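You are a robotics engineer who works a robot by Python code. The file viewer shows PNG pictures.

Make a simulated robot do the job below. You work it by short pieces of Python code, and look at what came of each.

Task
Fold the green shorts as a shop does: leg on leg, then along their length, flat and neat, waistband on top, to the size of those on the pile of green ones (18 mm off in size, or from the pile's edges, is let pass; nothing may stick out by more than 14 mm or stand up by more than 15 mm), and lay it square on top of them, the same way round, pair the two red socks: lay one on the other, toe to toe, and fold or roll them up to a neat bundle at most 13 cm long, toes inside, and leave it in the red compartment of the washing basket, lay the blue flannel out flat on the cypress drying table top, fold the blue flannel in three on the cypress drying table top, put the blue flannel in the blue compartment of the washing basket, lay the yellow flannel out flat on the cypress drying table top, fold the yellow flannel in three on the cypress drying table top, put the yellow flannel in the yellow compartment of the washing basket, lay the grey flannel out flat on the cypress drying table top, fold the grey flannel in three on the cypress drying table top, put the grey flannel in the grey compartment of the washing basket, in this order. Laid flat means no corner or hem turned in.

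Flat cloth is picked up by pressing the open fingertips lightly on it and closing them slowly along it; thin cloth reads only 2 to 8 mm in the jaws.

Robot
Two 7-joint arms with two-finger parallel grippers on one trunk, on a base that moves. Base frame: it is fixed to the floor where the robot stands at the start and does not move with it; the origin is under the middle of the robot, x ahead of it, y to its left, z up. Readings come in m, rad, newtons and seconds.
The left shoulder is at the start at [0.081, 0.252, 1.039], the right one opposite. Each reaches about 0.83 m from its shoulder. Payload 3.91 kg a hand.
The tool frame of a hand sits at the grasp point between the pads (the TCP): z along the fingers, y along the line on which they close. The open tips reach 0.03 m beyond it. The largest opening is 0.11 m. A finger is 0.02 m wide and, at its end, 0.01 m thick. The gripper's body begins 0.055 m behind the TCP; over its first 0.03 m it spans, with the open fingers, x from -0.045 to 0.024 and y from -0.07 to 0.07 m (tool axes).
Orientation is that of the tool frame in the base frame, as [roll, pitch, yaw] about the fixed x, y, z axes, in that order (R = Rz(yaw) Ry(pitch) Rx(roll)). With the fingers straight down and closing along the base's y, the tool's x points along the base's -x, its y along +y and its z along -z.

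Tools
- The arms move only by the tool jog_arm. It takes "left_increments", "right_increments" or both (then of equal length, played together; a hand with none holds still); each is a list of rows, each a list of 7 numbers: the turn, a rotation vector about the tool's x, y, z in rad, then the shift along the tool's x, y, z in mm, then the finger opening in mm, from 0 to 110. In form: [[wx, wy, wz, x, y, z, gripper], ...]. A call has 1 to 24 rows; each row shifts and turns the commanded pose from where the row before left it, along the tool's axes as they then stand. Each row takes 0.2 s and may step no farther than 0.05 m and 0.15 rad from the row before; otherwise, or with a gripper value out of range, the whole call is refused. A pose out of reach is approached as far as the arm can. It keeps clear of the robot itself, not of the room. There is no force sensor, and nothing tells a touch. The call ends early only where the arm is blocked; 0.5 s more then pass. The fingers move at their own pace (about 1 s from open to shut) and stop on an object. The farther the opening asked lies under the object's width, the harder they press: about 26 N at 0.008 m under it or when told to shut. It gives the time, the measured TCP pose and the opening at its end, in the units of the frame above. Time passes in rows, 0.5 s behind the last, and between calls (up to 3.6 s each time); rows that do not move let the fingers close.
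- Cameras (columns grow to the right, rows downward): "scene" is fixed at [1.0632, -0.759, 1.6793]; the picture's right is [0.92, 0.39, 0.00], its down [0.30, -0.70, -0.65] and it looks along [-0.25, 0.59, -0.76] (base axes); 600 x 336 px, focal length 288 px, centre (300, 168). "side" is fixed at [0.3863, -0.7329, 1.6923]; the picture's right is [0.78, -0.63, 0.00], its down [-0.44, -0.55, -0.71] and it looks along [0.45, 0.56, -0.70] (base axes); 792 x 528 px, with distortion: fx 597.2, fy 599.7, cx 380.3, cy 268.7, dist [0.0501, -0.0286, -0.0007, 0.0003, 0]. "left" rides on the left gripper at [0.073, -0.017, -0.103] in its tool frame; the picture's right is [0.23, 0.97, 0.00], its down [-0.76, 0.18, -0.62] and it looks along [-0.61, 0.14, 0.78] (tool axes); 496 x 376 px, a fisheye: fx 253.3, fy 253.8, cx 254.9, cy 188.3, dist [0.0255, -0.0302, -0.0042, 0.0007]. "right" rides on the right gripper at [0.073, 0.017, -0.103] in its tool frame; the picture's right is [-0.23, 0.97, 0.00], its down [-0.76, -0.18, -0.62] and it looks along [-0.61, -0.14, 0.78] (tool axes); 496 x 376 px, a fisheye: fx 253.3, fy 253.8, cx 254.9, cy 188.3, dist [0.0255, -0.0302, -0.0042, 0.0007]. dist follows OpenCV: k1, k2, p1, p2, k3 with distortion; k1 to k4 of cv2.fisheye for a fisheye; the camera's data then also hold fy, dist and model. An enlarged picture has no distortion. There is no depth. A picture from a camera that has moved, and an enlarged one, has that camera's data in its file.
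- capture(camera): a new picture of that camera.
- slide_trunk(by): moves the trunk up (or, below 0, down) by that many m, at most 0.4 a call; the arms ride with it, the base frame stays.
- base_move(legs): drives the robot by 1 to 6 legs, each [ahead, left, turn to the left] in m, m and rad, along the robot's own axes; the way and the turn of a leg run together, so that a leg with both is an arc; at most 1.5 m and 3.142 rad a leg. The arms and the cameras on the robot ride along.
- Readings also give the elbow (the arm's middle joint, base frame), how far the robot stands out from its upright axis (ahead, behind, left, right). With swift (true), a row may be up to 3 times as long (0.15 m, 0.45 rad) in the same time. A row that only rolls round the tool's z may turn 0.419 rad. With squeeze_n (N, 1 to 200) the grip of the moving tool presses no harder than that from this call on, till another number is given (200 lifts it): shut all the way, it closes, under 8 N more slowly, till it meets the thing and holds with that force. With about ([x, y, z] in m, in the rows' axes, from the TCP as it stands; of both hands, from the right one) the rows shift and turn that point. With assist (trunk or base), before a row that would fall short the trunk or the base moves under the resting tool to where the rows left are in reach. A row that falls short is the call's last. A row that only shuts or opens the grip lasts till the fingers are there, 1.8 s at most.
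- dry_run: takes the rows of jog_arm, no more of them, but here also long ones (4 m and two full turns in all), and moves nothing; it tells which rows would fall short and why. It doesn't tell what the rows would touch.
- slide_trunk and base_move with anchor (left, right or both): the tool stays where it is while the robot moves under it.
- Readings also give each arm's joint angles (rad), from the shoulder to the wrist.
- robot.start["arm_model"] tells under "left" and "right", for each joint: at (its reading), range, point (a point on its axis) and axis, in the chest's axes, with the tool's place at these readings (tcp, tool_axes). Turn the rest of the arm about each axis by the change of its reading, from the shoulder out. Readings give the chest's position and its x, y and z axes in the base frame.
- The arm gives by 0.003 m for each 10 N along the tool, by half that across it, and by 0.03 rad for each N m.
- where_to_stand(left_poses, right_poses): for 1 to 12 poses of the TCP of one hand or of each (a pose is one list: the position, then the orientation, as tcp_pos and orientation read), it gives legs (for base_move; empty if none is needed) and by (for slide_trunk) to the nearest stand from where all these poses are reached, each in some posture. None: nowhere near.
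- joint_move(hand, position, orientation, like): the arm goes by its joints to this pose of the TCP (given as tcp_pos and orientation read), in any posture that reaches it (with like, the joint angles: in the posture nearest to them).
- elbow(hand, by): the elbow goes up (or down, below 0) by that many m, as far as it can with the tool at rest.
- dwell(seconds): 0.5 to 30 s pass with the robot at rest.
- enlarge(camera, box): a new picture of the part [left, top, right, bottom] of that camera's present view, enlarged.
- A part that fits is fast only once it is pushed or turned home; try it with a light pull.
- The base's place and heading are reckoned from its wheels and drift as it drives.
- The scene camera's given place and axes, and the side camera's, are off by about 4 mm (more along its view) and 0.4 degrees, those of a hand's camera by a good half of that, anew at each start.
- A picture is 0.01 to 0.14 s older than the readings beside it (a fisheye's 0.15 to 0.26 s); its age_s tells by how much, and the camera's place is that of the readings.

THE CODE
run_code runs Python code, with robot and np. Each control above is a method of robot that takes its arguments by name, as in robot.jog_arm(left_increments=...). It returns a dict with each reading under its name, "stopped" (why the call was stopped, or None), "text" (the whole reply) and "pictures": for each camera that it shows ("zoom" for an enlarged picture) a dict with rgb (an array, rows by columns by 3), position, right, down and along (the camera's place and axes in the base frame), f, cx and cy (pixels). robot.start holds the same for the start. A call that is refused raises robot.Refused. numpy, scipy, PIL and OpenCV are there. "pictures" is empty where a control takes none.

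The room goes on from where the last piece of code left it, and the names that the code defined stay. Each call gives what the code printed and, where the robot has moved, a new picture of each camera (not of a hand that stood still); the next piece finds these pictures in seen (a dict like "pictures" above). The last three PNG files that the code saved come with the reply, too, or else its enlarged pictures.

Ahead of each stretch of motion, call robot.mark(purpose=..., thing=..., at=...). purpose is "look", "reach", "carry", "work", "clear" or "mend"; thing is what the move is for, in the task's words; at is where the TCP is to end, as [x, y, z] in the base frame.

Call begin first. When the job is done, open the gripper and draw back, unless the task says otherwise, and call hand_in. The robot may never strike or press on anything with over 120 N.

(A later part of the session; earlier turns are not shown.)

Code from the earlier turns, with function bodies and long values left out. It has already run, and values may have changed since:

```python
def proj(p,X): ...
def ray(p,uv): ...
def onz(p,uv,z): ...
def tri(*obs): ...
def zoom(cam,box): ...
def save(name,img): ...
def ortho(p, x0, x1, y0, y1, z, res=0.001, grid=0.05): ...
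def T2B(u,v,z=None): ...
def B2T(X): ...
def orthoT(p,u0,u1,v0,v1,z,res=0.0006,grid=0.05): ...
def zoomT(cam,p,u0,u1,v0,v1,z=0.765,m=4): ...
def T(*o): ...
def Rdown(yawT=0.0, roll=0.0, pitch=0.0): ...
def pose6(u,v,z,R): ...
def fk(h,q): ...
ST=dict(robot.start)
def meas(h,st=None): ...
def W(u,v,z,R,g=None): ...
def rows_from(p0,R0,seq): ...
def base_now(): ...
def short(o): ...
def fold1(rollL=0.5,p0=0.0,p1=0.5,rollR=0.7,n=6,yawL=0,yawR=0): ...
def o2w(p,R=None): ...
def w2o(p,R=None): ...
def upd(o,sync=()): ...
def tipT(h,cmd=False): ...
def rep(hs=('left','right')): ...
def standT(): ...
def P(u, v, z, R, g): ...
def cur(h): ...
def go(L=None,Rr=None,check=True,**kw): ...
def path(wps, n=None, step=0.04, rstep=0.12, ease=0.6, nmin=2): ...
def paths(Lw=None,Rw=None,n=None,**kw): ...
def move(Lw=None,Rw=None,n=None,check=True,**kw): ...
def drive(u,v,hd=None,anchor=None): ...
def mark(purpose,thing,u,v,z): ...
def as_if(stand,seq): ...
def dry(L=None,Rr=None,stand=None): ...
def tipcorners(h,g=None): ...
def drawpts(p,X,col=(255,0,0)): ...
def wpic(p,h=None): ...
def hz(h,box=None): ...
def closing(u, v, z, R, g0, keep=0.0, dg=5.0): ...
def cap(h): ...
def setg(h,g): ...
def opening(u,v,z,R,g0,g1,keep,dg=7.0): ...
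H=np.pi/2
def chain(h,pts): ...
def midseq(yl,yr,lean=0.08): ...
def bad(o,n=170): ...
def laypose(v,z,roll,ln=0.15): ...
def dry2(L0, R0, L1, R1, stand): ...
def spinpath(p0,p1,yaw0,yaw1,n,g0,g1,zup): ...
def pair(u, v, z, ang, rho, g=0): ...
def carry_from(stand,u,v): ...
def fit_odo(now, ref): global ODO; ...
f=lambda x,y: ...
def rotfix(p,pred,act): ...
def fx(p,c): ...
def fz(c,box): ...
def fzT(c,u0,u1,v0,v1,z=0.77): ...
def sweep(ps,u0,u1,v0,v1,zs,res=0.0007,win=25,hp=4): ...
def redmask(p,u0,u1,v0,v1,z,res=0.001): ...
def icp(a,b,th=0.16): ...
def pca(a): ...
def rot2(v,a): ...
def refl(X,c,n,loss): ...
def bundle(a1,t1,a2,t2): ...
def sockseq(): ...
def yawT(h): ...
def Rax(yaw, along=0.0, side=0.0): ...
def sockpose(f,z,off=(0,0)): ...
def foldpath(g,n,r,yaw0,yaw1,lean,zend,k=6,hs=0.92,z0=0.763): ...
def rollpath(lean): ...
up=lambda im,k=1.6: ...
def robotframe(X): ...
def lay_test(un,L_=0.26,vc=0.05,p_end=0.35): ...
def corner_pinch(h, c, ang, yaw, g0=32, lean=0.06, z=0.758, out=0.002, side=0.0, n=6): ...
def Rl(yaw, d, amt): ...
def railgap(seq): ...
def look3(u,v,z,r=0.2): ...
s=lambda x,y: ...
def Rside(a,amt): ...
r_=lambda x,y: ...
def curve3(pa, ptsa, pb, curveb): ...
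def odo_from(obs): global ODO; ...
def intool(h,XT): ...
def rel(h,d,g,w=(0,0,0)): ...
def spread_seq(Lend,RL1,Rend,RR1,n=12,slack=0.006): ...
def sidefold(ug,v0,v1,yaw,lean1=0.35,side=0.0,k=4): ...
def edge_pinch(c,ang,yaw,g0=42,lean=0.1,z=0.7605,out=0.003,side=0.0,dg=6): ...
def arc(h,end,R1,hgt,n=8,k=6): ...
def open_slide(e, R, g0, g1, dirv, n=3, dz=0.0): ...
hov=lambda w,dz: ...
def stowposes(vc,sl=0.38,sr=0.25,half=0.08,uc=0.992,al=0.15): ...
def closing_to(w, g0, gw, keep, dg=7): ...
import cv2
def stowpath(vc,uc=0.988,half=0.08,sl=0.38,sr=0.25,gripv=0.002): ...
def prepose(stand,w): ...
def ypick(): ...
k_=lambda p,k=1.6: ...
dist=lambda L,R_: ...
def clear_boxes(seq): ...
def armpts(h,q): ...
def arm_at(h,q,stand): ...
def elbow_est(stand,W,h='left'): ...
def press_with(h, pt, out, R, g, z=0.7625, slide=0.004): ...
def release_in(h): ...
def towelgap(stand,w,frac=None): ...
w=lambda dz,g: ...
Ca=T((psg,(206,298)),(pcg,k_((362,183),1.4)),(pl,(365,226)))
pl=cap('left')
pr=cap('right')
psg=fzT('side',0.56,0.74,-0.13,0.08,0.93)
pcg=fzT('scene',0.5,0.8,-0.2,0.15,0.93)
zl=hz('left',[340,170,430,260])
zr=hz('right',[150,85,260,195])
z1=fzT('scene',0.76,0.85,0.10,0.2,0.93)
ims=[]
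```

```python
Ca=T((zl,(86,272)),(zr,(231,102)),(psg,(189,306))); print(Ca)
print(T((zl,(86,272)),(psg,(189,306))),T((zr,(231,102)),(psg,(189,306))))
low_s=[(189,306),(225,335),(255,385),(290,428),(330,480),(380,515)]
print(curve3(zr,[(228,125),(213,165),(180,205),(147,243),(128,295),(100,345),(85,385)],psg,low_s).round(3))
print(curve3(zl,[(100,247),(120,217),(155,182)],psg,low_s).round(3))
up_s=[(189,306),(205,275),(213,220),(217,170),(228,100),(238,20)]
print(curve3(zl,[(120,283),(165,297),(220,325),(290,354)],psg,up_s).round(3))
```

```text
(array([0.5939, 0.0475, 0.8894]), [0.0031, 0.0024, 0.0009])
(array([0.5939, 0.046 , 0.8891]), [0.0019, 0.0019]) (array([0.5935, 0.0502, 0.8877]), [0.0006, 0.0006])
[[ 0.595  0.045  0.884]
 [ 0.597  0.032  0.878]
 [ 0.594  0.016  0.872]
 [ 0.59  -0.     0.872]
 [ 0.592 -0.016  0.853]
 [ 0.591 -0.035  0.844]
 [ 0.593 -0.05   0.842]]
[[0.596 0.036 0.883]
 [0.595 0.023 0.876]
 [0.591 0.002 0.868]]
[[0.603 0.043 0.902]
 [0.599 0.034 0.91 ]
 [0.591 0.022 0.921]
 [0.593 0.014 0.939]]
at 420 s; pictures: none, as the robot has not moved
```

```python
RA=Rside(np.radians(79),1.3); zax=B2T(RA[:,2]+T2B(0,0,0))
tipG=np.array([0.592,0.022,0.888]); pre=tipG-zax*0.058
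Lw=[P(0.68,0.125,0.915,Rl(1.85,1.33,0.95),34),P(*pre,RA,32)]
L,_=paths(Lw,None); print(len(L),bad(dry(L+[P(*tipG,RA,32)],None)),clear_boxes(L),pre)
mark('reach','grey flannel',*tipG)
go(L,None); rep()
zl=hz('left',[150,20,370,230]); zr=hz('right',[150,40,290,195]); save('l.png',np.hstack([zl['rgb'],zr['rgb']]))
psg=fzT('side',0.55,0.66,-0.01,0.11,0.89); save('s.png',psg['rgb'])
```

```text
16 {} {'pile': 0.07, 'basket': 0.27} [0.6027 0.0769 0.9035]
left tip [0.6045 0.0745 0.903 ] err mm [ 2.2 -1.9 -0.5] rot [ 0.    -0.     0.003] grip 0.0327 q [1.913, 1.257, -1.628, 2.517, -1.107, 0.227, -0.778]
right tip [ 0.6413 -0.0343  1.0836] err mm [ 2.4 -4.1 -1.6] rot [ 0.006  0.005 -0.004] grip 0.0034 q [2.185, 0.531, -0.944, 1.778, -0.991, 1.531, -1.276]
t 423.7 base [ 0.2528  0.1226 -0.3221] chest [0.2987, 0.1643, 1.0477] None
at 424 s; pictures: scene, left, side, l.png, s.png
```

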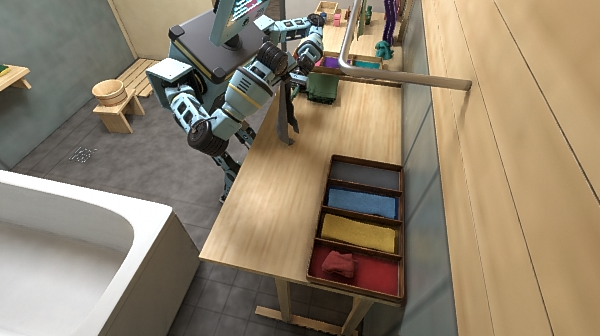

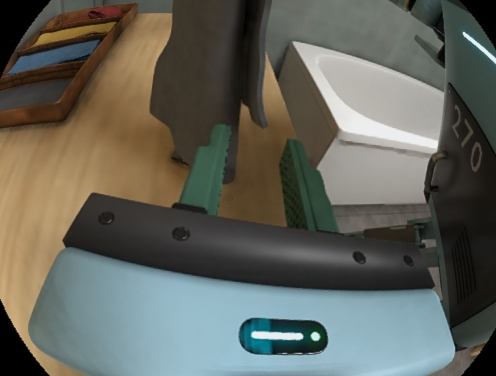

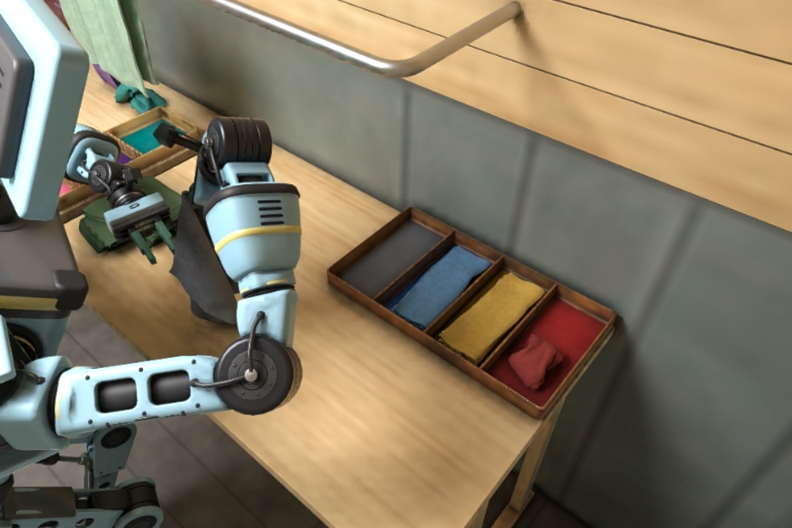

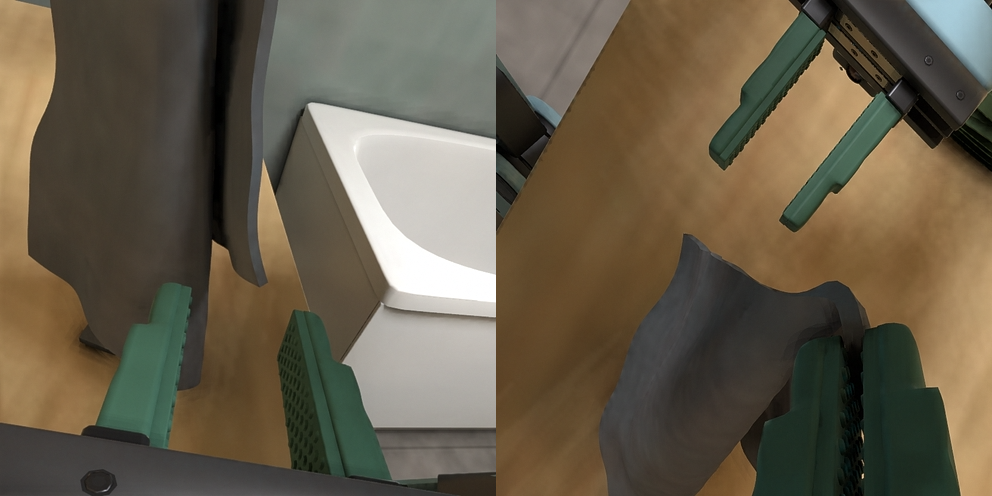

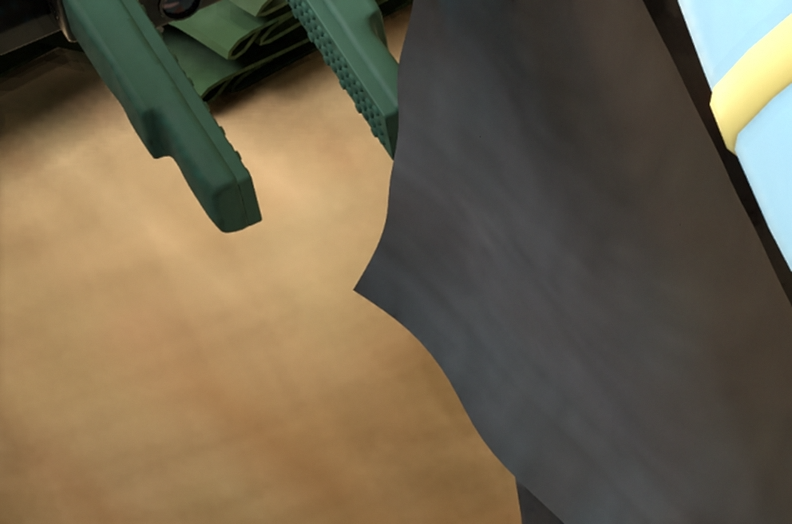

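```python
c=T((zl,(261,285)),(zr,(687-496,234)),(psg,(354,290))); print(c); d_=np.ravel(intool('left',c[0])); print(d_)
dx=d_[0]+6; dy=d_[1]; dz=d_[2]-30+25
print(dx,dy,dz)
seq=path([cur('left'),rel('left',(dx*0.7,dy*0.9,dz*0.45),32),rel('left',(dx,dy,dz),30)],n=5)
print(bad(dry(seq,None)))
go(seq,None); rep()
zl=hz('left',[150,20,370,230]); zr=hz('right',[150,40,290,195]); save('l.png',np.hstack([zl['rgb'],zr['rgb']]))
psg=fzT('side',0.55,0.66,-0.01,0.11,0.89); save('s.png',psg['rgb'])
```

```text
(array([0.5883, 0.0439, 0.8939]), [0.0012, 0.0017, 0.002])
[ 0.0861 10.1024 64.3559]
6.086066017119686 10.102424491737708 59.35585353221941
{'left ': 'row 1 (row 1: joint 4 at its end (1 is at the shoulder); short by 0.006 m and 0.0 rad; another posture of the arm reaches the last pose; with assist the robot looks for a'}
Traceback (most recent call last):
  File "code190", line 6, in <module>
    go(seq,None); rep()
    ~~^^^^^^^^^^
  File "code14", line 36, in go
    if bad: raise RuntimeError('dry run: %s'%bad)
            ^^^^^^^^^^^^^^^^^^^^^^^^^^^^^^^^^^^^^
RuntimeError: dry run: {'left hand would fall short': 'row 1 (row 1: joint 4 at its end (1 is at the shoulder); short by 0.006 m and 0.0 rad; another posture of the arm reaches the last pose; with assist the robot looks for a place from which the rows are in reach)'}
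at 424 s; pictures: scene, side
```

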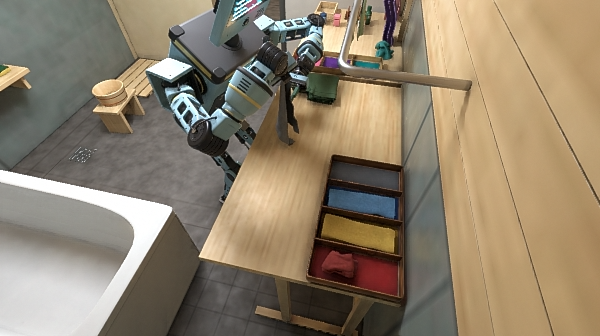

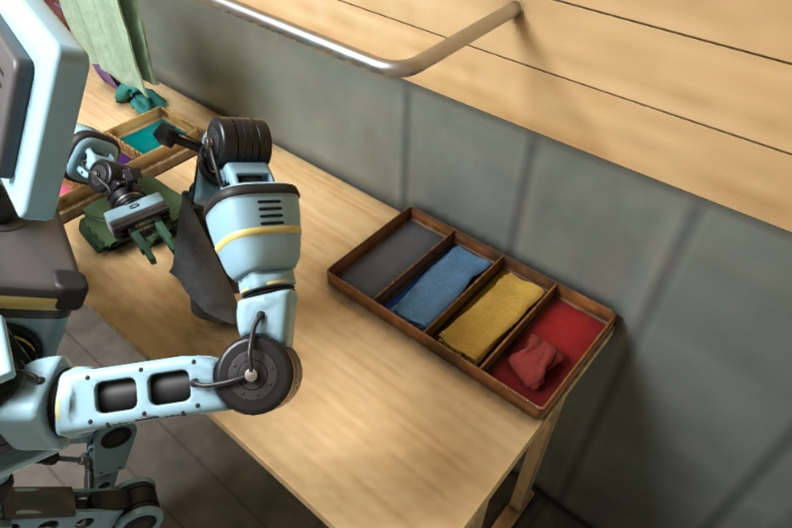

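```python
o_=B2T(zl['position'])
for px in ((195,386),(211,260),(214,120)):
    v_=B2T(zl['position']+ray(zl,px)[0])-o_
    print(px,[(o_+v_*t).round(3).tolist() for t in (0.17,0.21,0.25,0.29)])
C=c[0]; ok=False
for deg in (75,72,68):
    RA=Rside(np.radians(deg),1.3); zax=B2T(RA[:,2]+T2B(0,0,0)); xax=B2T(RA[:,0]+T2B(0,0,0))
    tipG=C+zax*0.025+xax*0.006+np.array([0.003,0,0])
    seq=path([cur('left'),P(*(tipG-zax*0.035),RA,32),P(*tipG,RA,30)],n=5)
    b_=bad(dry(seq,None)); print(deg,tipG.round(4),b_)
    if not b_: ok=True; break
assert ok
go(seq,None); rep()
zl=hz('left',[150,20,370,230]); zr=hz('right',[150,40,290,195]); save('l.png',np.hstack([zl['rgb'],zr['rgb']]))
psg=fzT('side',0.55,0.66,-0.01,0.11,0.89); save('s.png',psg['rgb'])
```

```text
(195, 386) [[0.613, 0.079, 0.873], [0.607, 0.055, 0.841], [0.6, 0.032, 0.81], [0.593, 0.009, 0.778]]
(211, 260) [[0.61, 0.046, 0.906], [0.602, 0.015, 0.882], [0.595, -0.016, 0.858], [0.588, -0.047, 0.834]]
(214, 120) [[0.613, 0.024, 0.943], [0.607, -0.013, 0.928], [0.6, -0.049, 0.912], [0.594, -0.085, 0.897]]
75 [0.5847 0.019  0.893 ] {}
left tip [0.5869 0.0176 0.8926] err mm [ 2.6 -0.8 -0.3] rot [ 0.002  0.001 -0.003] grip 0.0305 q [2.251, 0.962, -2.016, 2.45, -1.344, -0.002, -0.483]
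right tip [ 0.6413 -0.0344  1.0837] err mm [ 2.4 -4.2 -1.5] rot [ 0.006  0.005 -0.004] grip 0.0034 q [2.187, 0.529, -0.942, 1.777, -0.99, 1.532, -1.274]
t 426.0 base [ 0.2528  0.1226 -0.3221] chest [0.2984, 0.1657, 1.0462] None
at 427 s; pictures: scene, left, side, l.png, s.png
```

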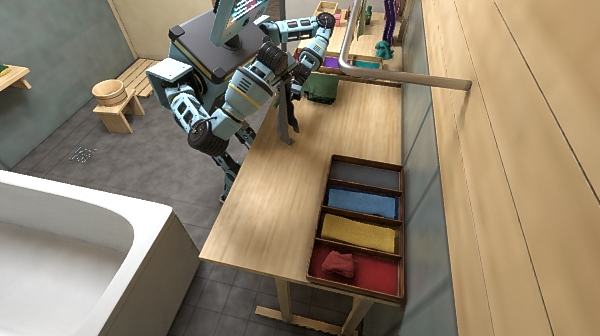

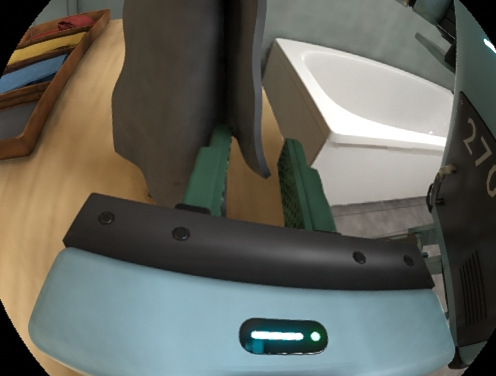

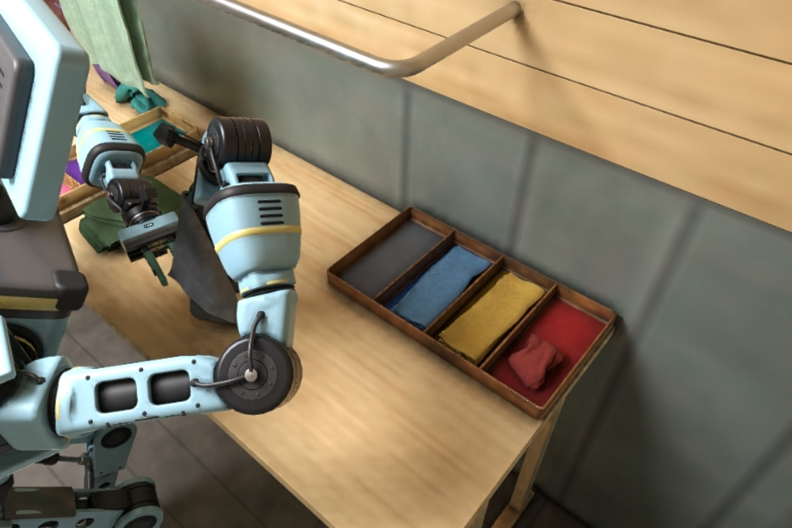

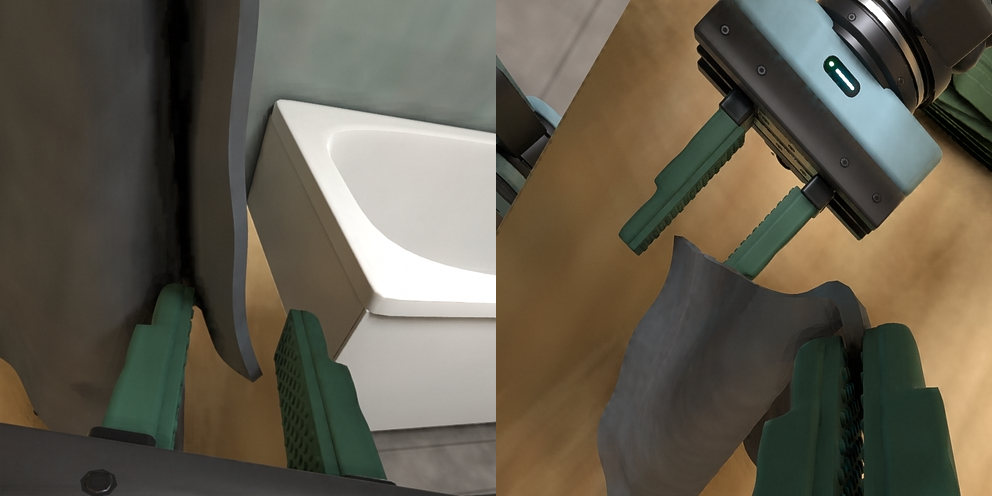

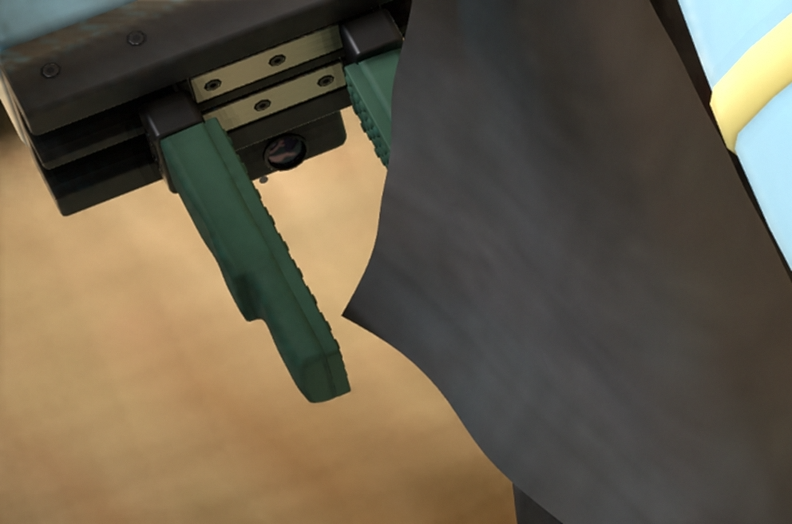

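```python
c=T((zl,(257,378)),(zr,(677-496,236)),(psg,(342,315))); print(c,np.ravel(intool('left',c[0])))
seq=[rel('left',(0,-0.3*(i+1),0.9*(i+1)),g) for i,g in enumerate((18,7,0,0))]
go(seq,None); rep()
zl=hz('left',[150,20,370,230]); zr=hz('right',[150,40,290,195]); save('l.png',np.hstack([zl['rgb'],zr['rgb']]))
psg=fzT('side',0.55,0.66,-0.01,0.11,0.89); save('s.png',psg['rgb'])
print(np.linalg.norm(tipT('left')-tipT('right')))
```

```text
(array([0.5839, 0.0404, 0.8924]), [0.0014, 0.0026, 0.0022]) [-5.9142  8.8051  9.6114]
left tip [0.5856 0.0129 0.8913] err mm [ 1.3 -2.2 -0.6] rot [ 0.002  0.001 -0.003] grip 0.0029 q [2.307, 0.918, -2.103, 2.438, -1.415, -0.068, -0.408]
right tip [ 0.6414 -0.0344  1.0836] err mm [ 2.5 -4.1 -1.6] rot [ 0.006  0.005 -0.004] grip 0.0034 q [2.176, 0.532, -0.948, 1.782, -0.995, 1.527, -1.279]
t 433.8 base [ 0.2528  0.1226 -0.3221] chest [0.2977, 0.1654, 1.0499] None
0.20572836556246263
at 434 s; pictures: scene, left, side, l.png, s.png
```

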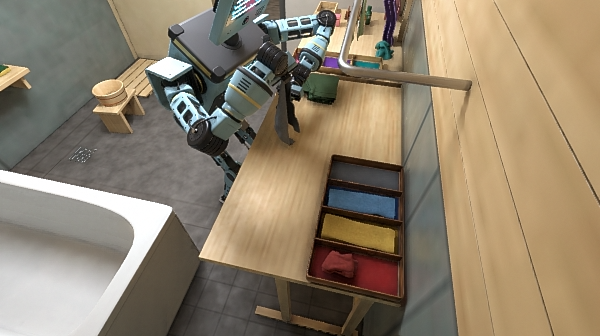

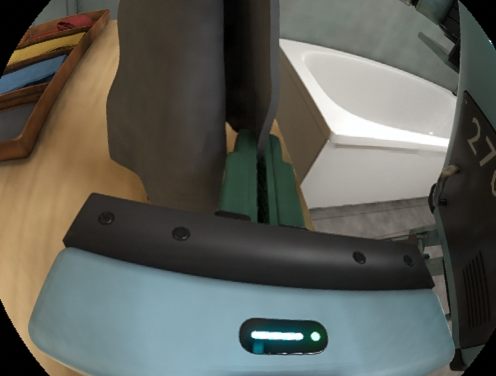

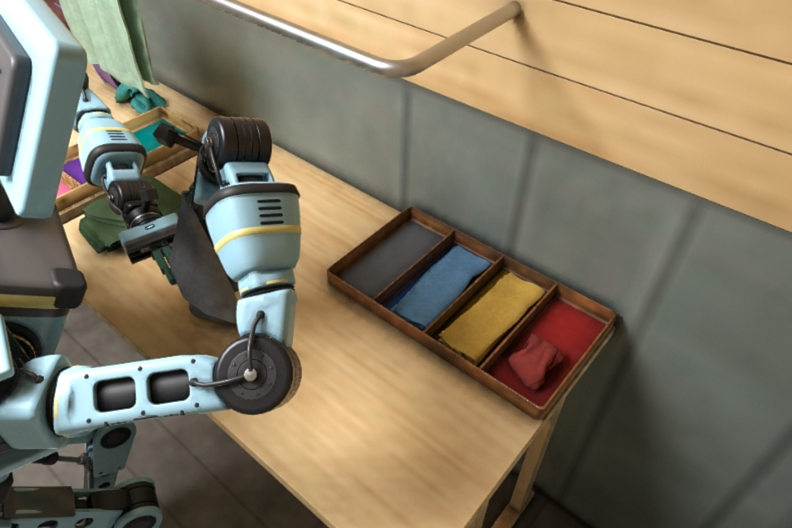

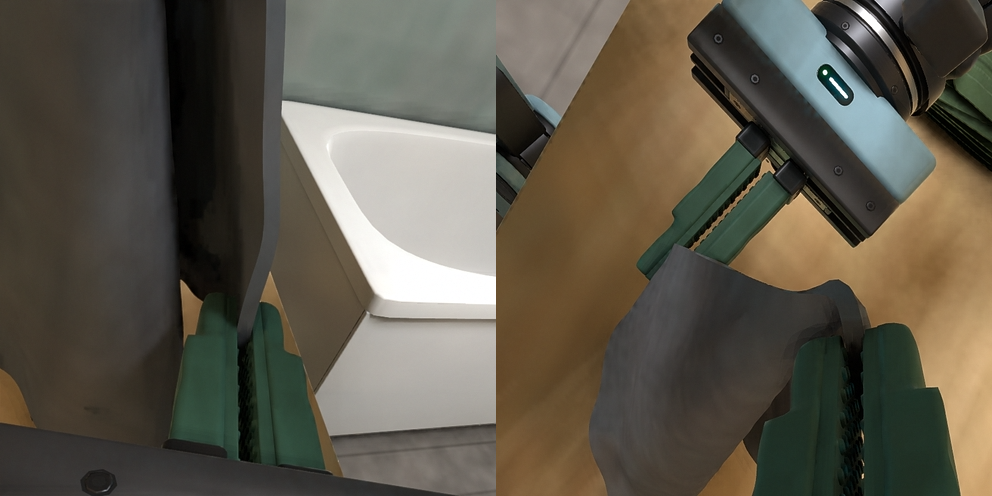

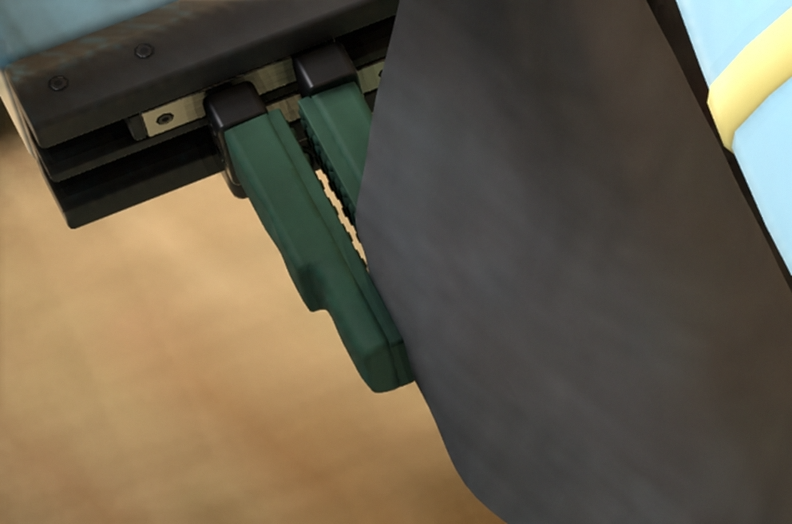

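```python
phi=-0.5; av=np.array([np.cos(phi),np.sin(phi)]); bv=np.array([-np.sin(phi),np.cos(phi)]); c0=np.array([0.719,-0.012])
AB=lambda a,b,z:(*(c0+a*av+b*bv),z)
toAB=lambda X:np.array([(np.array(X)[:2]-c0)@av,(np.array(X)[:2]-c0)@bv])
RLs=Rl(H+phi,phi+1.05,0.42); RRs=Rl(-H+phi-0.1,phi-1.25,0.72)
L,R_=spread_seq(AB(-0.14,0.107,1.07),RLs,AB(-0.14,-0.103,1.075),RRs,n=13,slack=0.004)
print(np.abs(np.array(rows_from(*cur('left')[:2],L))).max(0).round(2),np.abs(np.array(rows_from(*cur('right')[:2],R_))).max(0).round(2))
RLe=Rl(H+phi+0.05,phi+0.3,0.38); RRe=Rl(-H+phi-0.6,phi-0.7,0.42)
Le=AB(0.116,0.110,0.770); Re=AB(0.124,-0.107,0.771)
Lw=[P(*AB(-0.165,0.109,1.02),RLs,0),P(*AB(-0.135,0.11,0.975),Rl(H+phi,phi+0.9,0.42),0),P(*AB(-0.01,0.11,0.865),Rl(H+phi+0.03,phi+0.6,0.4),0),P(*Le,RLe,0)]
Rw=[P(*AB(-0.16,-0.105,1.027),RRs,0),P(*AB(-0.13,-0.107,0.982),Rl(-H+phi-0.15,phi-1.15,0.68),0),P(*AB(-0.003,-0.107,0.87),Rl(-H+phi-0.4,phi-0.9,0.54),0),P(*Re,RRe,0)]
print(bad(dry(L+Lw,R_+Rw),300),railgap(L+Lw),railgap(R_+Rw),clear_boxes(L+Lw),clear_boxes(R_+Rw))
def abfold(b,a0,a1,yaw,side,k=4,l1=0.38):
    sg=np.sign(a1-a0); r=abs(a1-a0)/2; yy=np.sign(np.array([np.cos(yaw+H),np.sin(yaw+H)])@av)
    return [P(*AB(a0+sg*r*(1-np.cos(np.pi*f_)),b,0.763+0.9*r*np.sin(np.pi*f_)+0.015*f_),Rax(yaw,yy*sg*(-0.1+(l1+0.1)*f_),side),0) for f_ in np.linspace(0,1,k+1)]
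for nm,(a0,a1) in (('near',(-0.12,0.01)),('far',(0.12,-0.02))):
    print(nm,bad(dry(abfold(0.108,a0,a1,H+phi,0.12),abfold(-0.108,a0,a1,-H+phi,0.12)),200))
```

```text
[ 0.04  0.09  0.   10.92  2.21 22.54  0.  ] [ 0.01  0.01  0.14  4.37 11.31 10.55  0.  ]
{} 0.055 0.138 {'pile': 0.077, 'basket': 0.078} {'pile': 0.34, 'basket': 0.021}
near {}
far {}
at 434 s; pictures: scene, side
```

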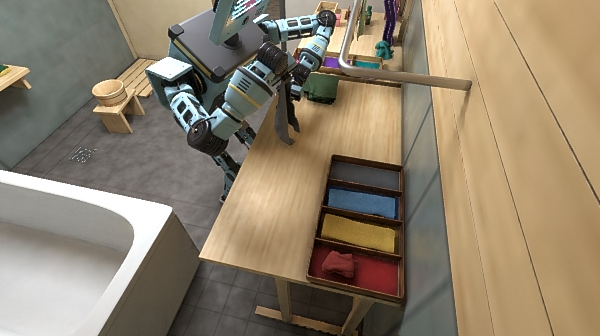

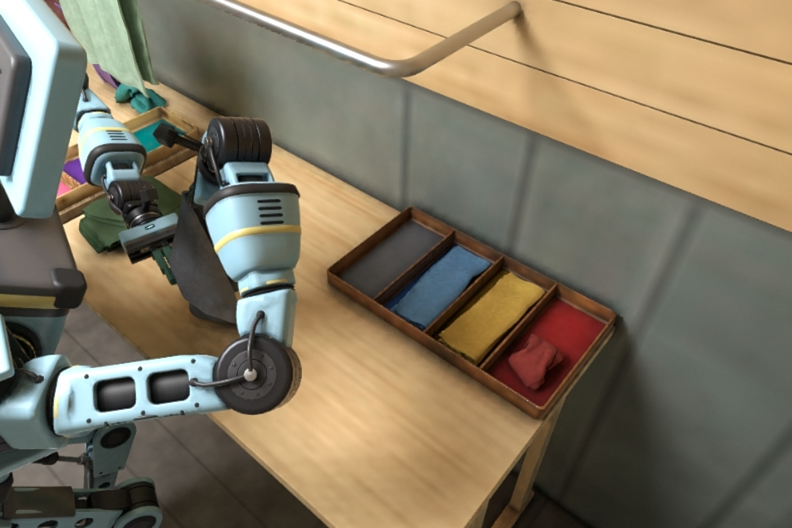

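```python
mark('work','grey flannel',*AB(-0.14,0.107,1.07))
go(L,R_); rep()
psg=fzT('side',0.52,0.70,-0.08,0.2,0.93); save('s.png',psg['rgb'])
pcg=fzT('scene',0.45,0.8,-0.15,0.25,0.93); save('c.png',up(pcg['rgb'],1.4))
```

```text
left tip [0.6503 0.1469 1.0697] err mm [ 3.3 -1.3 -0.3] rot [-0.     0.001  0.005] grip 0.0029 q [2.681, 0.82, -1.492, 1.908, -0.691, 1.66, -0.49]
right tip [ 0.5483 -0.0384  1.0752] err mm [ 2.4 -2.7  0.1] rot [0.002 0.008 0.   ] grip 0.0034 q [2.398, 0.827, -1.121, 2.196, -0.89, 1.25, 0.225]
t 437.1 base [ 0.2528  0.1226 -0.3221] chest [0.2975, 0.1651, 1.0503] None
at 438 s; pictures: scene, right, left, side, s.png, c.png
```

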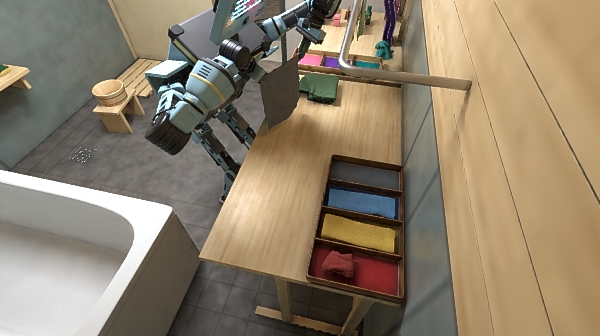

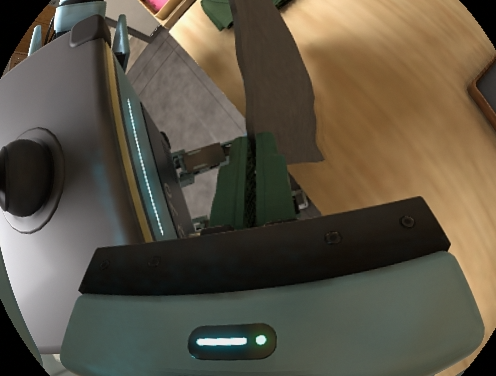

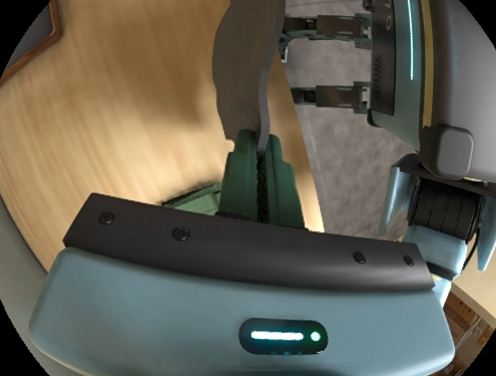

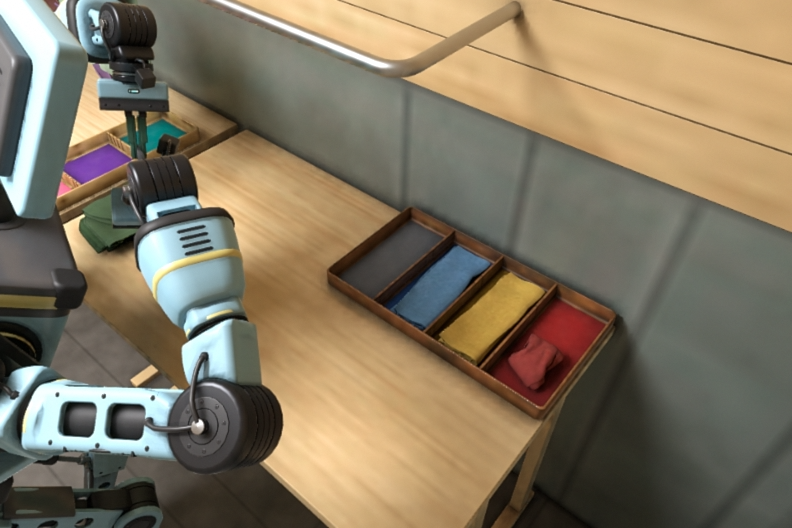

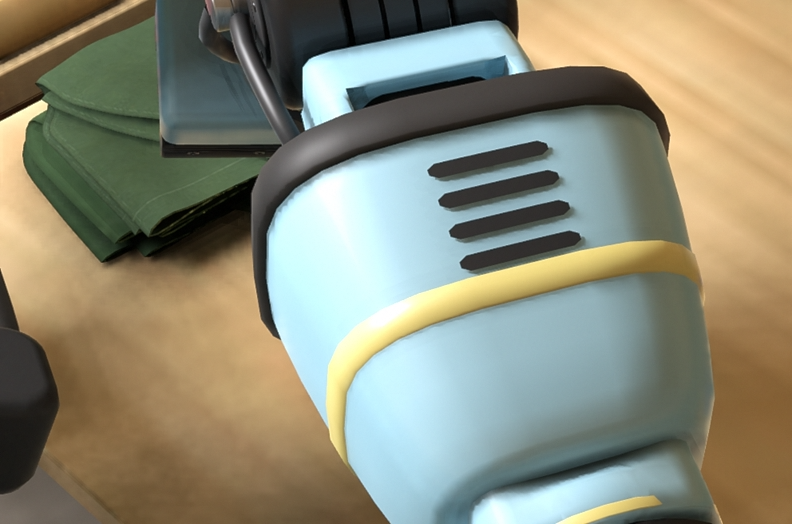

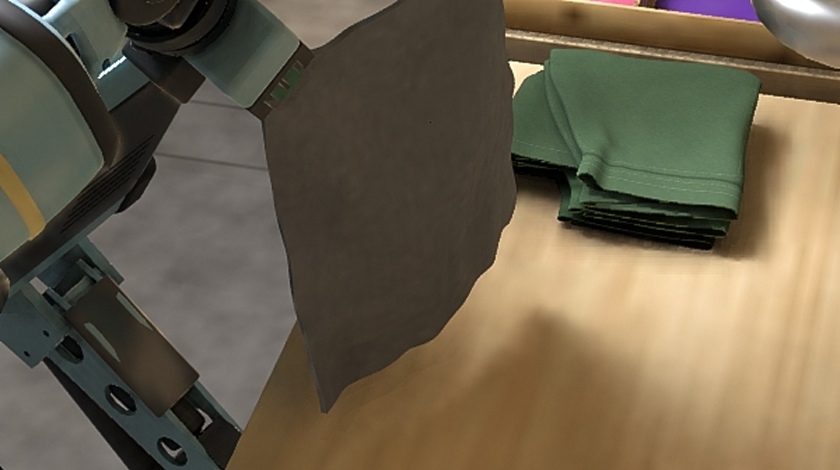

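```python
pr=cap('right'); c=T((pcg,k_((326,412),1.4)),(pr,(324,160))); print(c,toAB(c[0]))
L,R_=paths(Lw,Rw,n=16); print(dist(L,R_))
assert c[0][2]>0.79
mark('work','grey flannel',*Le)
go(L,R_); rep()
psg=fzT('side',0.52,0.9,-0.2,0.18,0.77); save('s.png',psg['rgb'])
pcg=fzT('scene',0.52,0.9,-0.2,0.18,0.77); save('c.png',up(pcg['rgb'],1.4))
```

```text
(array([ 0.5542, -0.0317,  0.8022]), [0.0013, 0.0013]) [-0.1352 -0.0963]
[0.212, 0.213, 0.214, 0.216, 0.217, 0.218, 0.218, 0.218, 0.217, 0.217, 0.217, 0.217, 0.217, 0.217, 0.217, 0.217]
left tip [0.8728 0.0289 0.7697] err mm [-0.6 -0.1 -0.4] rot [-0.004  0.006  0.003] grip 0.0031 q [2.093, -0.059, -1.824, 0.325, -1.166, 1.77, -1.312]
right tip [ 0.7761 -0.1682  0.772 ] err mm [ 0.3 -3.   0.9] rot [ 0.008 -0.     0.003] grip 0.0038 q [2.056, 0.4, -1.6, 1.098, -1.196, 1.47, -0.14]
t 442.7 base [ 0.2527  0.1226 -0.3221] chest [0.2963, 0.1656, 1.0499] None
at 443 s; pictures: scene, right, left, side, s.png, c.png
```

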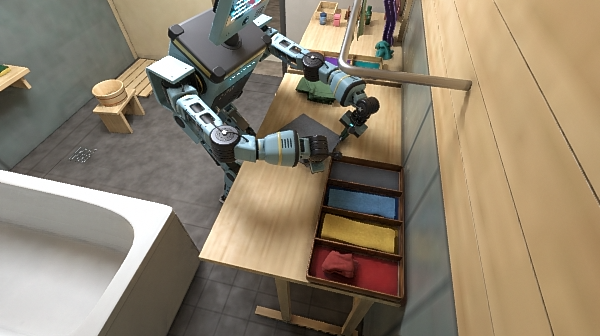

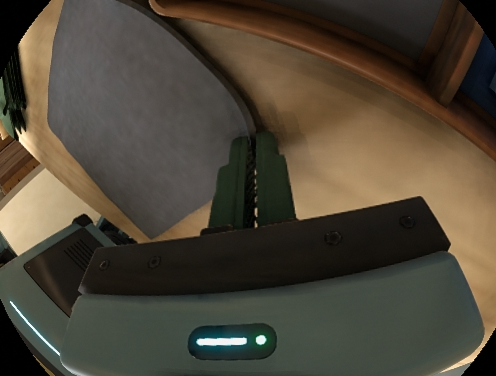

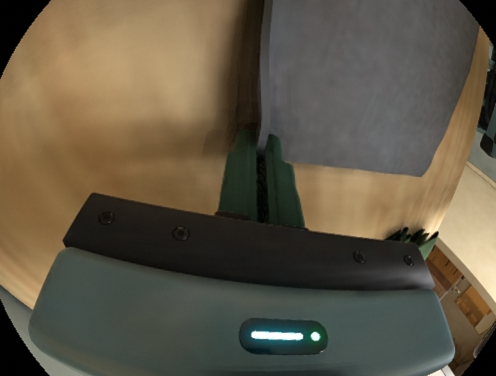

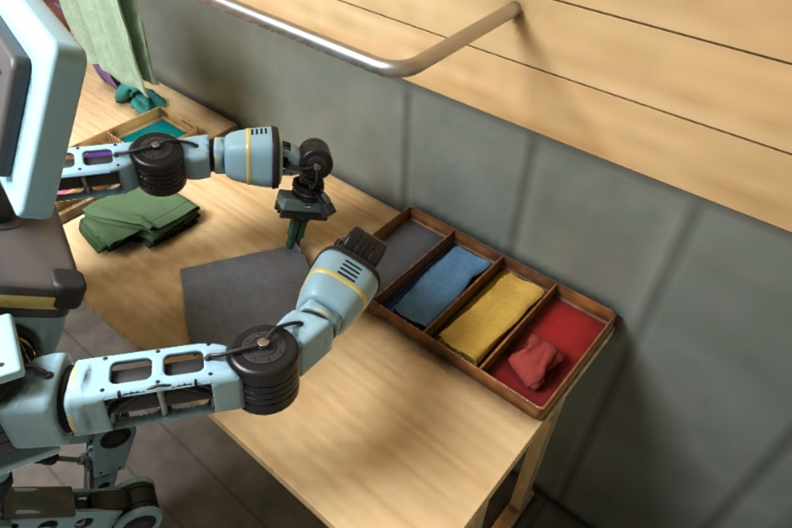

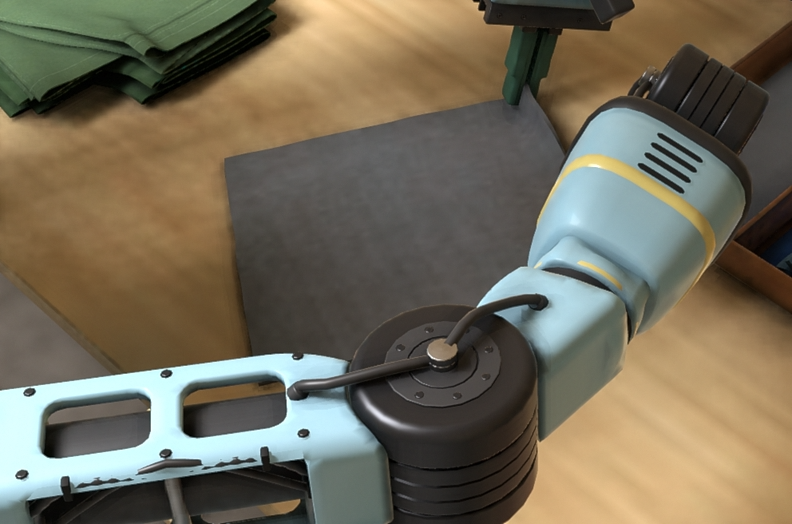

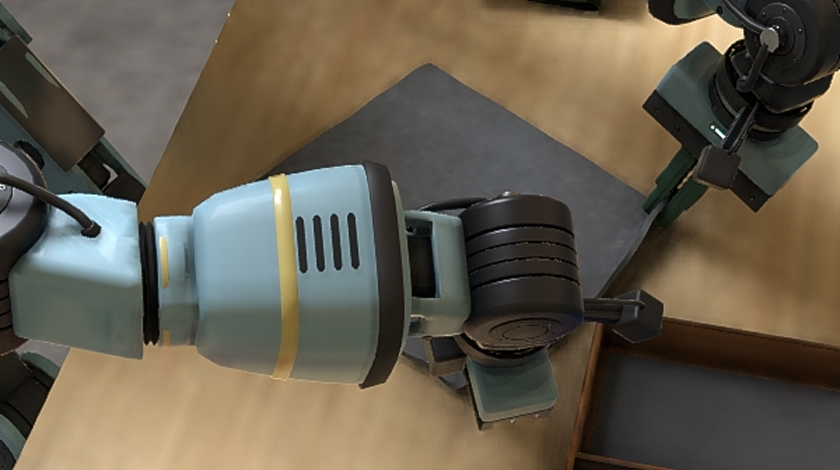

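```python
dR=np.array([np.cos(phi-0.6),np.sin(phi-0.6)])
Lo=[P(*AB(0.116+da,0.110,0.770+dz),Rl(H+phi+0.05,phi+0.3,ln),g) for da,dz,ln,g in ((0.004,0.002,0.35,14),(0.009,0.005,0.31,25),(0.014,0.009,0.27,36))]
Ro=open_slide(Re,RRe,4,34,dR,n=3,dz=0.002)
eR=B2T(Ro[-1][0]+0.03*RRe[:,2])
RLn=Rax(H+phi,0.1,0.12); RRn=Rax(-H+phi,-0.1,0.12)
L=Lo+path([Lo[-1],P(*AB(0.136,0.114,0.81),Rl(H+phi+0.05,phi+0.3,0.2),42),P(*AB(0.06,0.114,0.865),Rax(H+phi,0.0,0.12),42),P(*AB(-0.09,0.112,0.86),RLn,42)],n=10,ease=0.4)
R_=Ro+path([Ro[-1],P(eR[0]+0.004,eR[1]-0.01,0.815,RRe,42),P(*AB(0.06,-0.118,0.865),Rl(-H+phi-0.25,phi-1.2,0.2),42),P(*AB(-0.09,-0.112,0.86),RRn,42)],n=10,ease=0.4)
print(B2T(RLn[:,2]+T2B(0,0,0))[:2]@av,B2T(RRn[:,2]+T2B(0,0,0))[:2]@av)
b_=bad(dry(L,R_),300); print(b_,clear_boxes(L),clear_boxes(R_)); assert not b_
mark('clear','grey flannel',*AB(-0.09,0.112,0.86))
go(L,R_); upd(robot.dwell(seconds=1.0)); rep()
pcg=fzT('scene',0.52,0.9,-0.2,0.18,0.77); save('c.png',up(pcg['rgb'],1.6))
pl=cap('left'); pr=cap('right')
save('l.png',orthoT(pl,0.5,0.93,-0.22,0.2,0.764)); save('r.png',orthoT(pr,0.5,0.93,-0.22,0.2,0.764))
```

```text
0.09959382917853446 0.09959382917853445
{} {'pile': 0.113, 'basket': 0.078} {'pile': 0.302, 'basket': 0.025}
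left tip [0.6961 0.1291 0.8596] err mm [ 2.6  0.1 -0.3] rot [ 0.006  0.005 -0.001] grip 0.0421 q [2.522, 0.792, -1.847, 2.231, -1.424, 1.267, -0.349]
right tip [ 0.5883 -0.0702  0.8591] err mm [ 2.8 -2.7 -0.9] rot [ 0.005  0.004 -0.004] grip 0.0421 q [2.337, 0.571, -1.614, 2.295, -1.555, 1.426, 0.339]
t 447.0 base [ 0.2528  0.1226 -0.3221] chest [0.2976, 0.1658, 1.0491] None
at 447 s; pictures: scene, right, left, side, c.png, l.png, r.png
```

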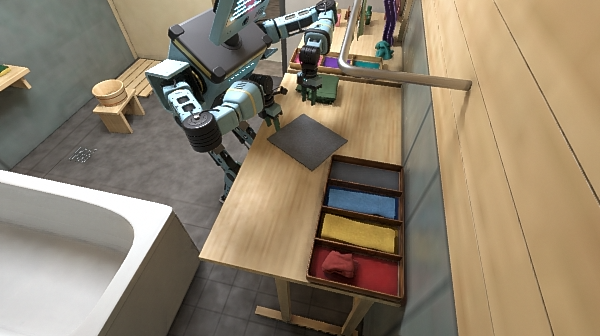

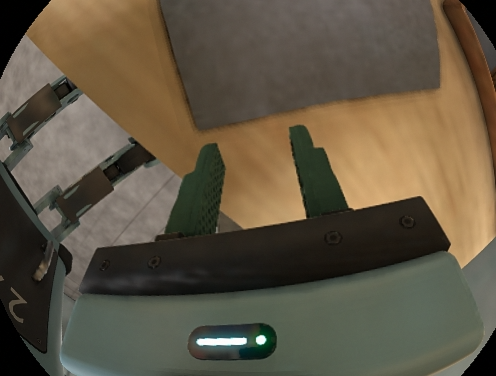

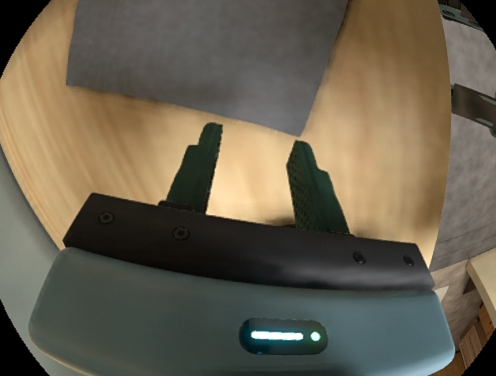

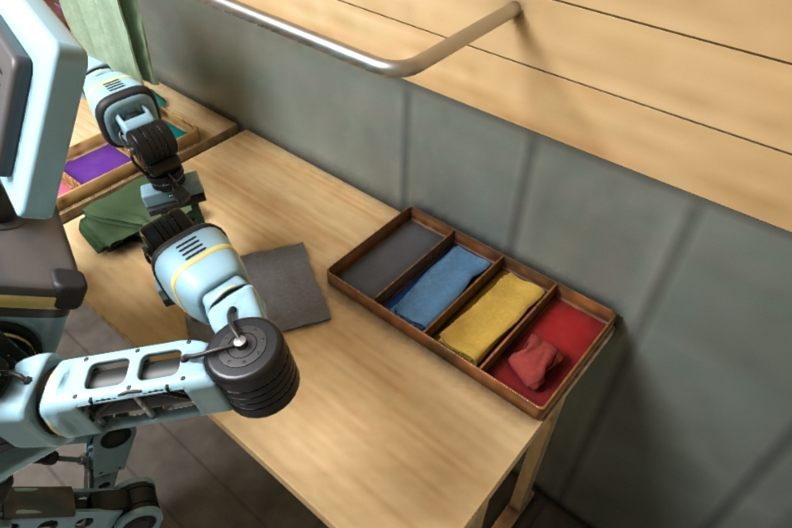

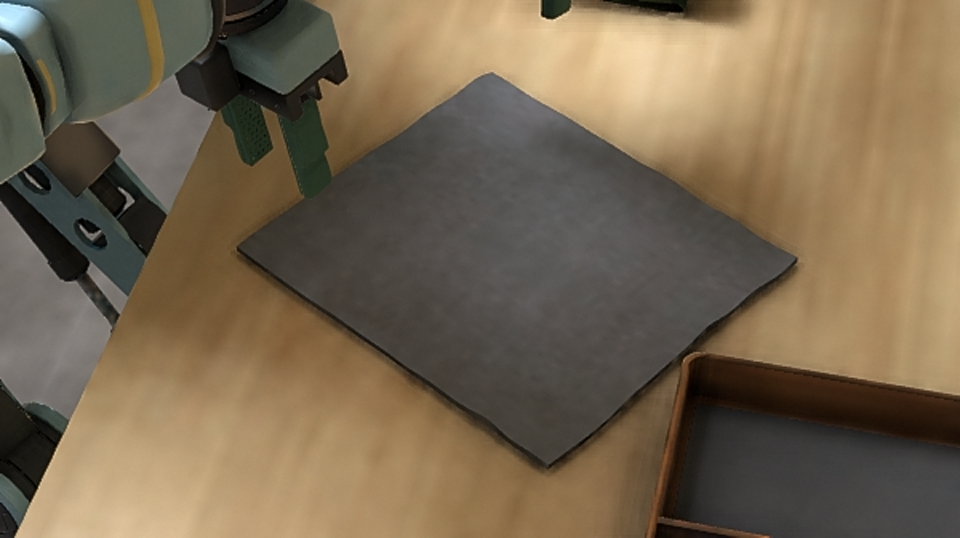

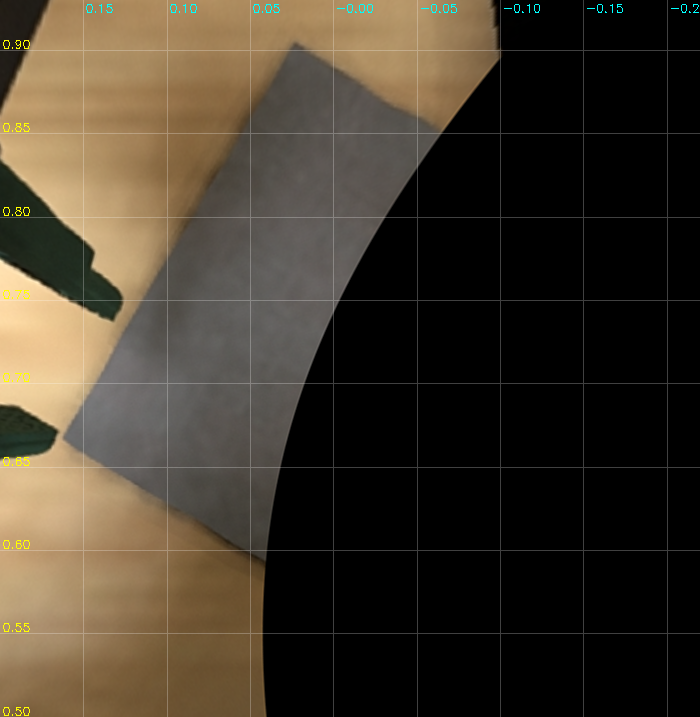

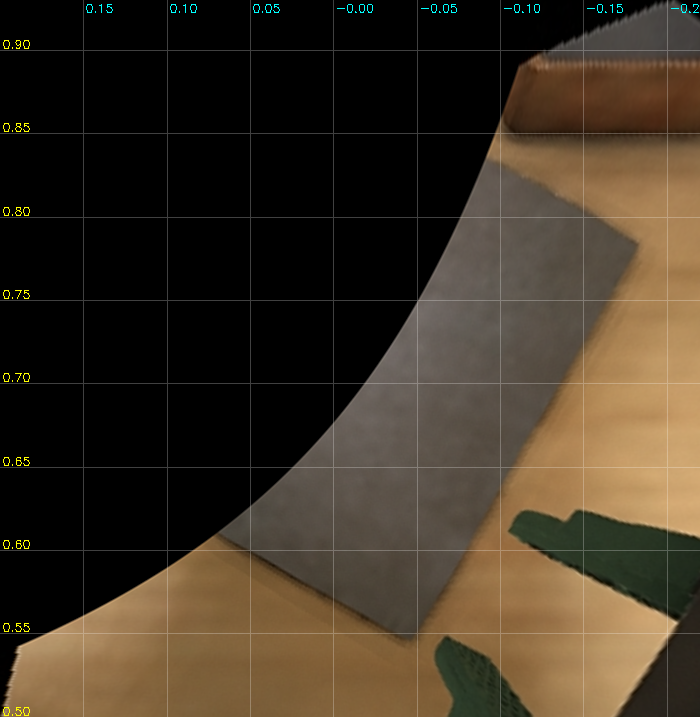

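```python
phi=-0.524; av=np.array([np.cos(phi),np.sin(phi)]); bv=np.array([-np.sin(phi),np.cos(phi)]); c0=np.array([0.725,-0.011])
print([toAB(x).round(4) for x in ((0.667,0.163),(0.904,0.023),(0.545,-0.048),(0.784,-0.183))])
off=np.array([-0.002,0.001])
XY=lambda a,b:c0+a*av+b*bv+off
Lw,Lc=edge_pinch(XY(-0.137,0.105),phi,H+phi,side=0.12,z=0.7613); Rw,Rc=edge_pinch(XY(-0.137,-0.105),phi,-H+phi,side=0.12,z=0.7613)
L,R_=paths([hov(Lw[0],0.01),Lw[1]],[hov(Rw[0],0.01),Rw[1]],n=6)
b_=bad(dry(L+Lc,R_+Rc),200); print(b_); assert not b_
mark('reach','grey flannel',*XY(-0.119,0.105),0.7613)
go(L+Lc,R_+Rc); rep()
assert ST['left_grip_width']>0.002 and ST['right_grip_width']>0.002
RLf=Rax(H+phi,-0.4,0.12); RRf=Rax(-H+phi,0.4,0.12)
Le=(*XY(-0.007,0.105),0.780); Re=(*XY(-0.007,-0.105),0.780)
L,R_=paths(arc('left',Le,RLf,0.042),arc('right',Re,RRf,0.042),n=9)
Lo=open_slide(Le,RLf,6,42,av,n=4); Ro=open_slide(Re,RRf,6,42,av,n=4)
print(B2T(RLf[:,2]+T2B(0,0,0))[:2]@av,bad(dry(L+Lo,R_+Ro)))
mark('work','grey flannel',*Le)
go(L,R_); rep()
mark('clear','grey flannel',*XY(0.01,0.105),0.784)
go(Lo,Ro); rep()
zl=hz('left',[150,20,370,230]); zr=hz('right',[150,20,370,230]); save('r.png',np.hstack([zl['rgb'],zr['rgb']]))
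save('c0.png',up(fzT('scene',0.58,0.9,-0.19,0.13,0.77)['rgb'],1.5))
```

```text
[array([-0.1373,  0.1216]), array([0.138, 0.119]), array([-0.1373, -0.1221]), array([ 0.1371, -0.1194])]
{}
left tip [0.6903 0.1302 0.7654] err mm [ 1.7 -0.5  2.2] rot [-0.     0.004 -0.003] grip 0.0058 q [2.337, 0.768, -1.976, 2.238, -1.702, 1.127, -0.297]
right tip [ 0.5848 -0.0534  0.7637] err mm [ 1.7 -2.3  0.5] rot [ 0.008  0.005 -0.002] grip 0.0045 q [2.182, 0.494, -1.801, 2.283, -1.841, 1.318, 0.463]
t 455.1 base [ 0.2528  0.1226 -0.3221] chest [0.2976, 0.1642, 1.0486] None
-0.3884742978975712 {}
left tip [0.7703 0.0822 0.779 ] err mm [ 1.4 -2.1 -1. ] rot [ 0.001  0.001 -0.004] grip 0.0057 q [2.244, 0.407, -1.895, 1.381, -1.077, 1.532, -0.888]
right tip [ 0.6652 -0.1003  0.7791] err mm [ 1.4 -2.7 -0.9] rot [ 0.002 -0.003 -0.   ] grip 0.0045 q [2.079, 0.503, -1.635, 1.623, -1.225, 1.457, -0.288]
t 457.4 base [ 0.2528  0.1226 -0.3221] chest [0.2979, 0.1641, 1.0503] None
left tip [0.7855 0.0754 0.7836] err mm [ 2.  -0.4 -0.8] rot [-0.     0.001 -0.004] grip 0.0419 q [2.241, 0.368, -1.885, 1.292, -1.072, 1.567, -0.929]
right tip [ 0.6808 -0.1076  0.7835] err mm [ 2.5 -1.4 -0.9] rot [ 0.002 -0.003 -0.   ] grip 0.0423 q [2.101, 0.483, -1.648, 1.553, -1.199, 1.475, -0.337]
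t 458.6 base [ 0.2528  0.1226 -0.3221] chest [0.2978, 0.1643, 1.0494] None
at 459 s; pictures: scene, right, left, side, r.png, c0.png
```

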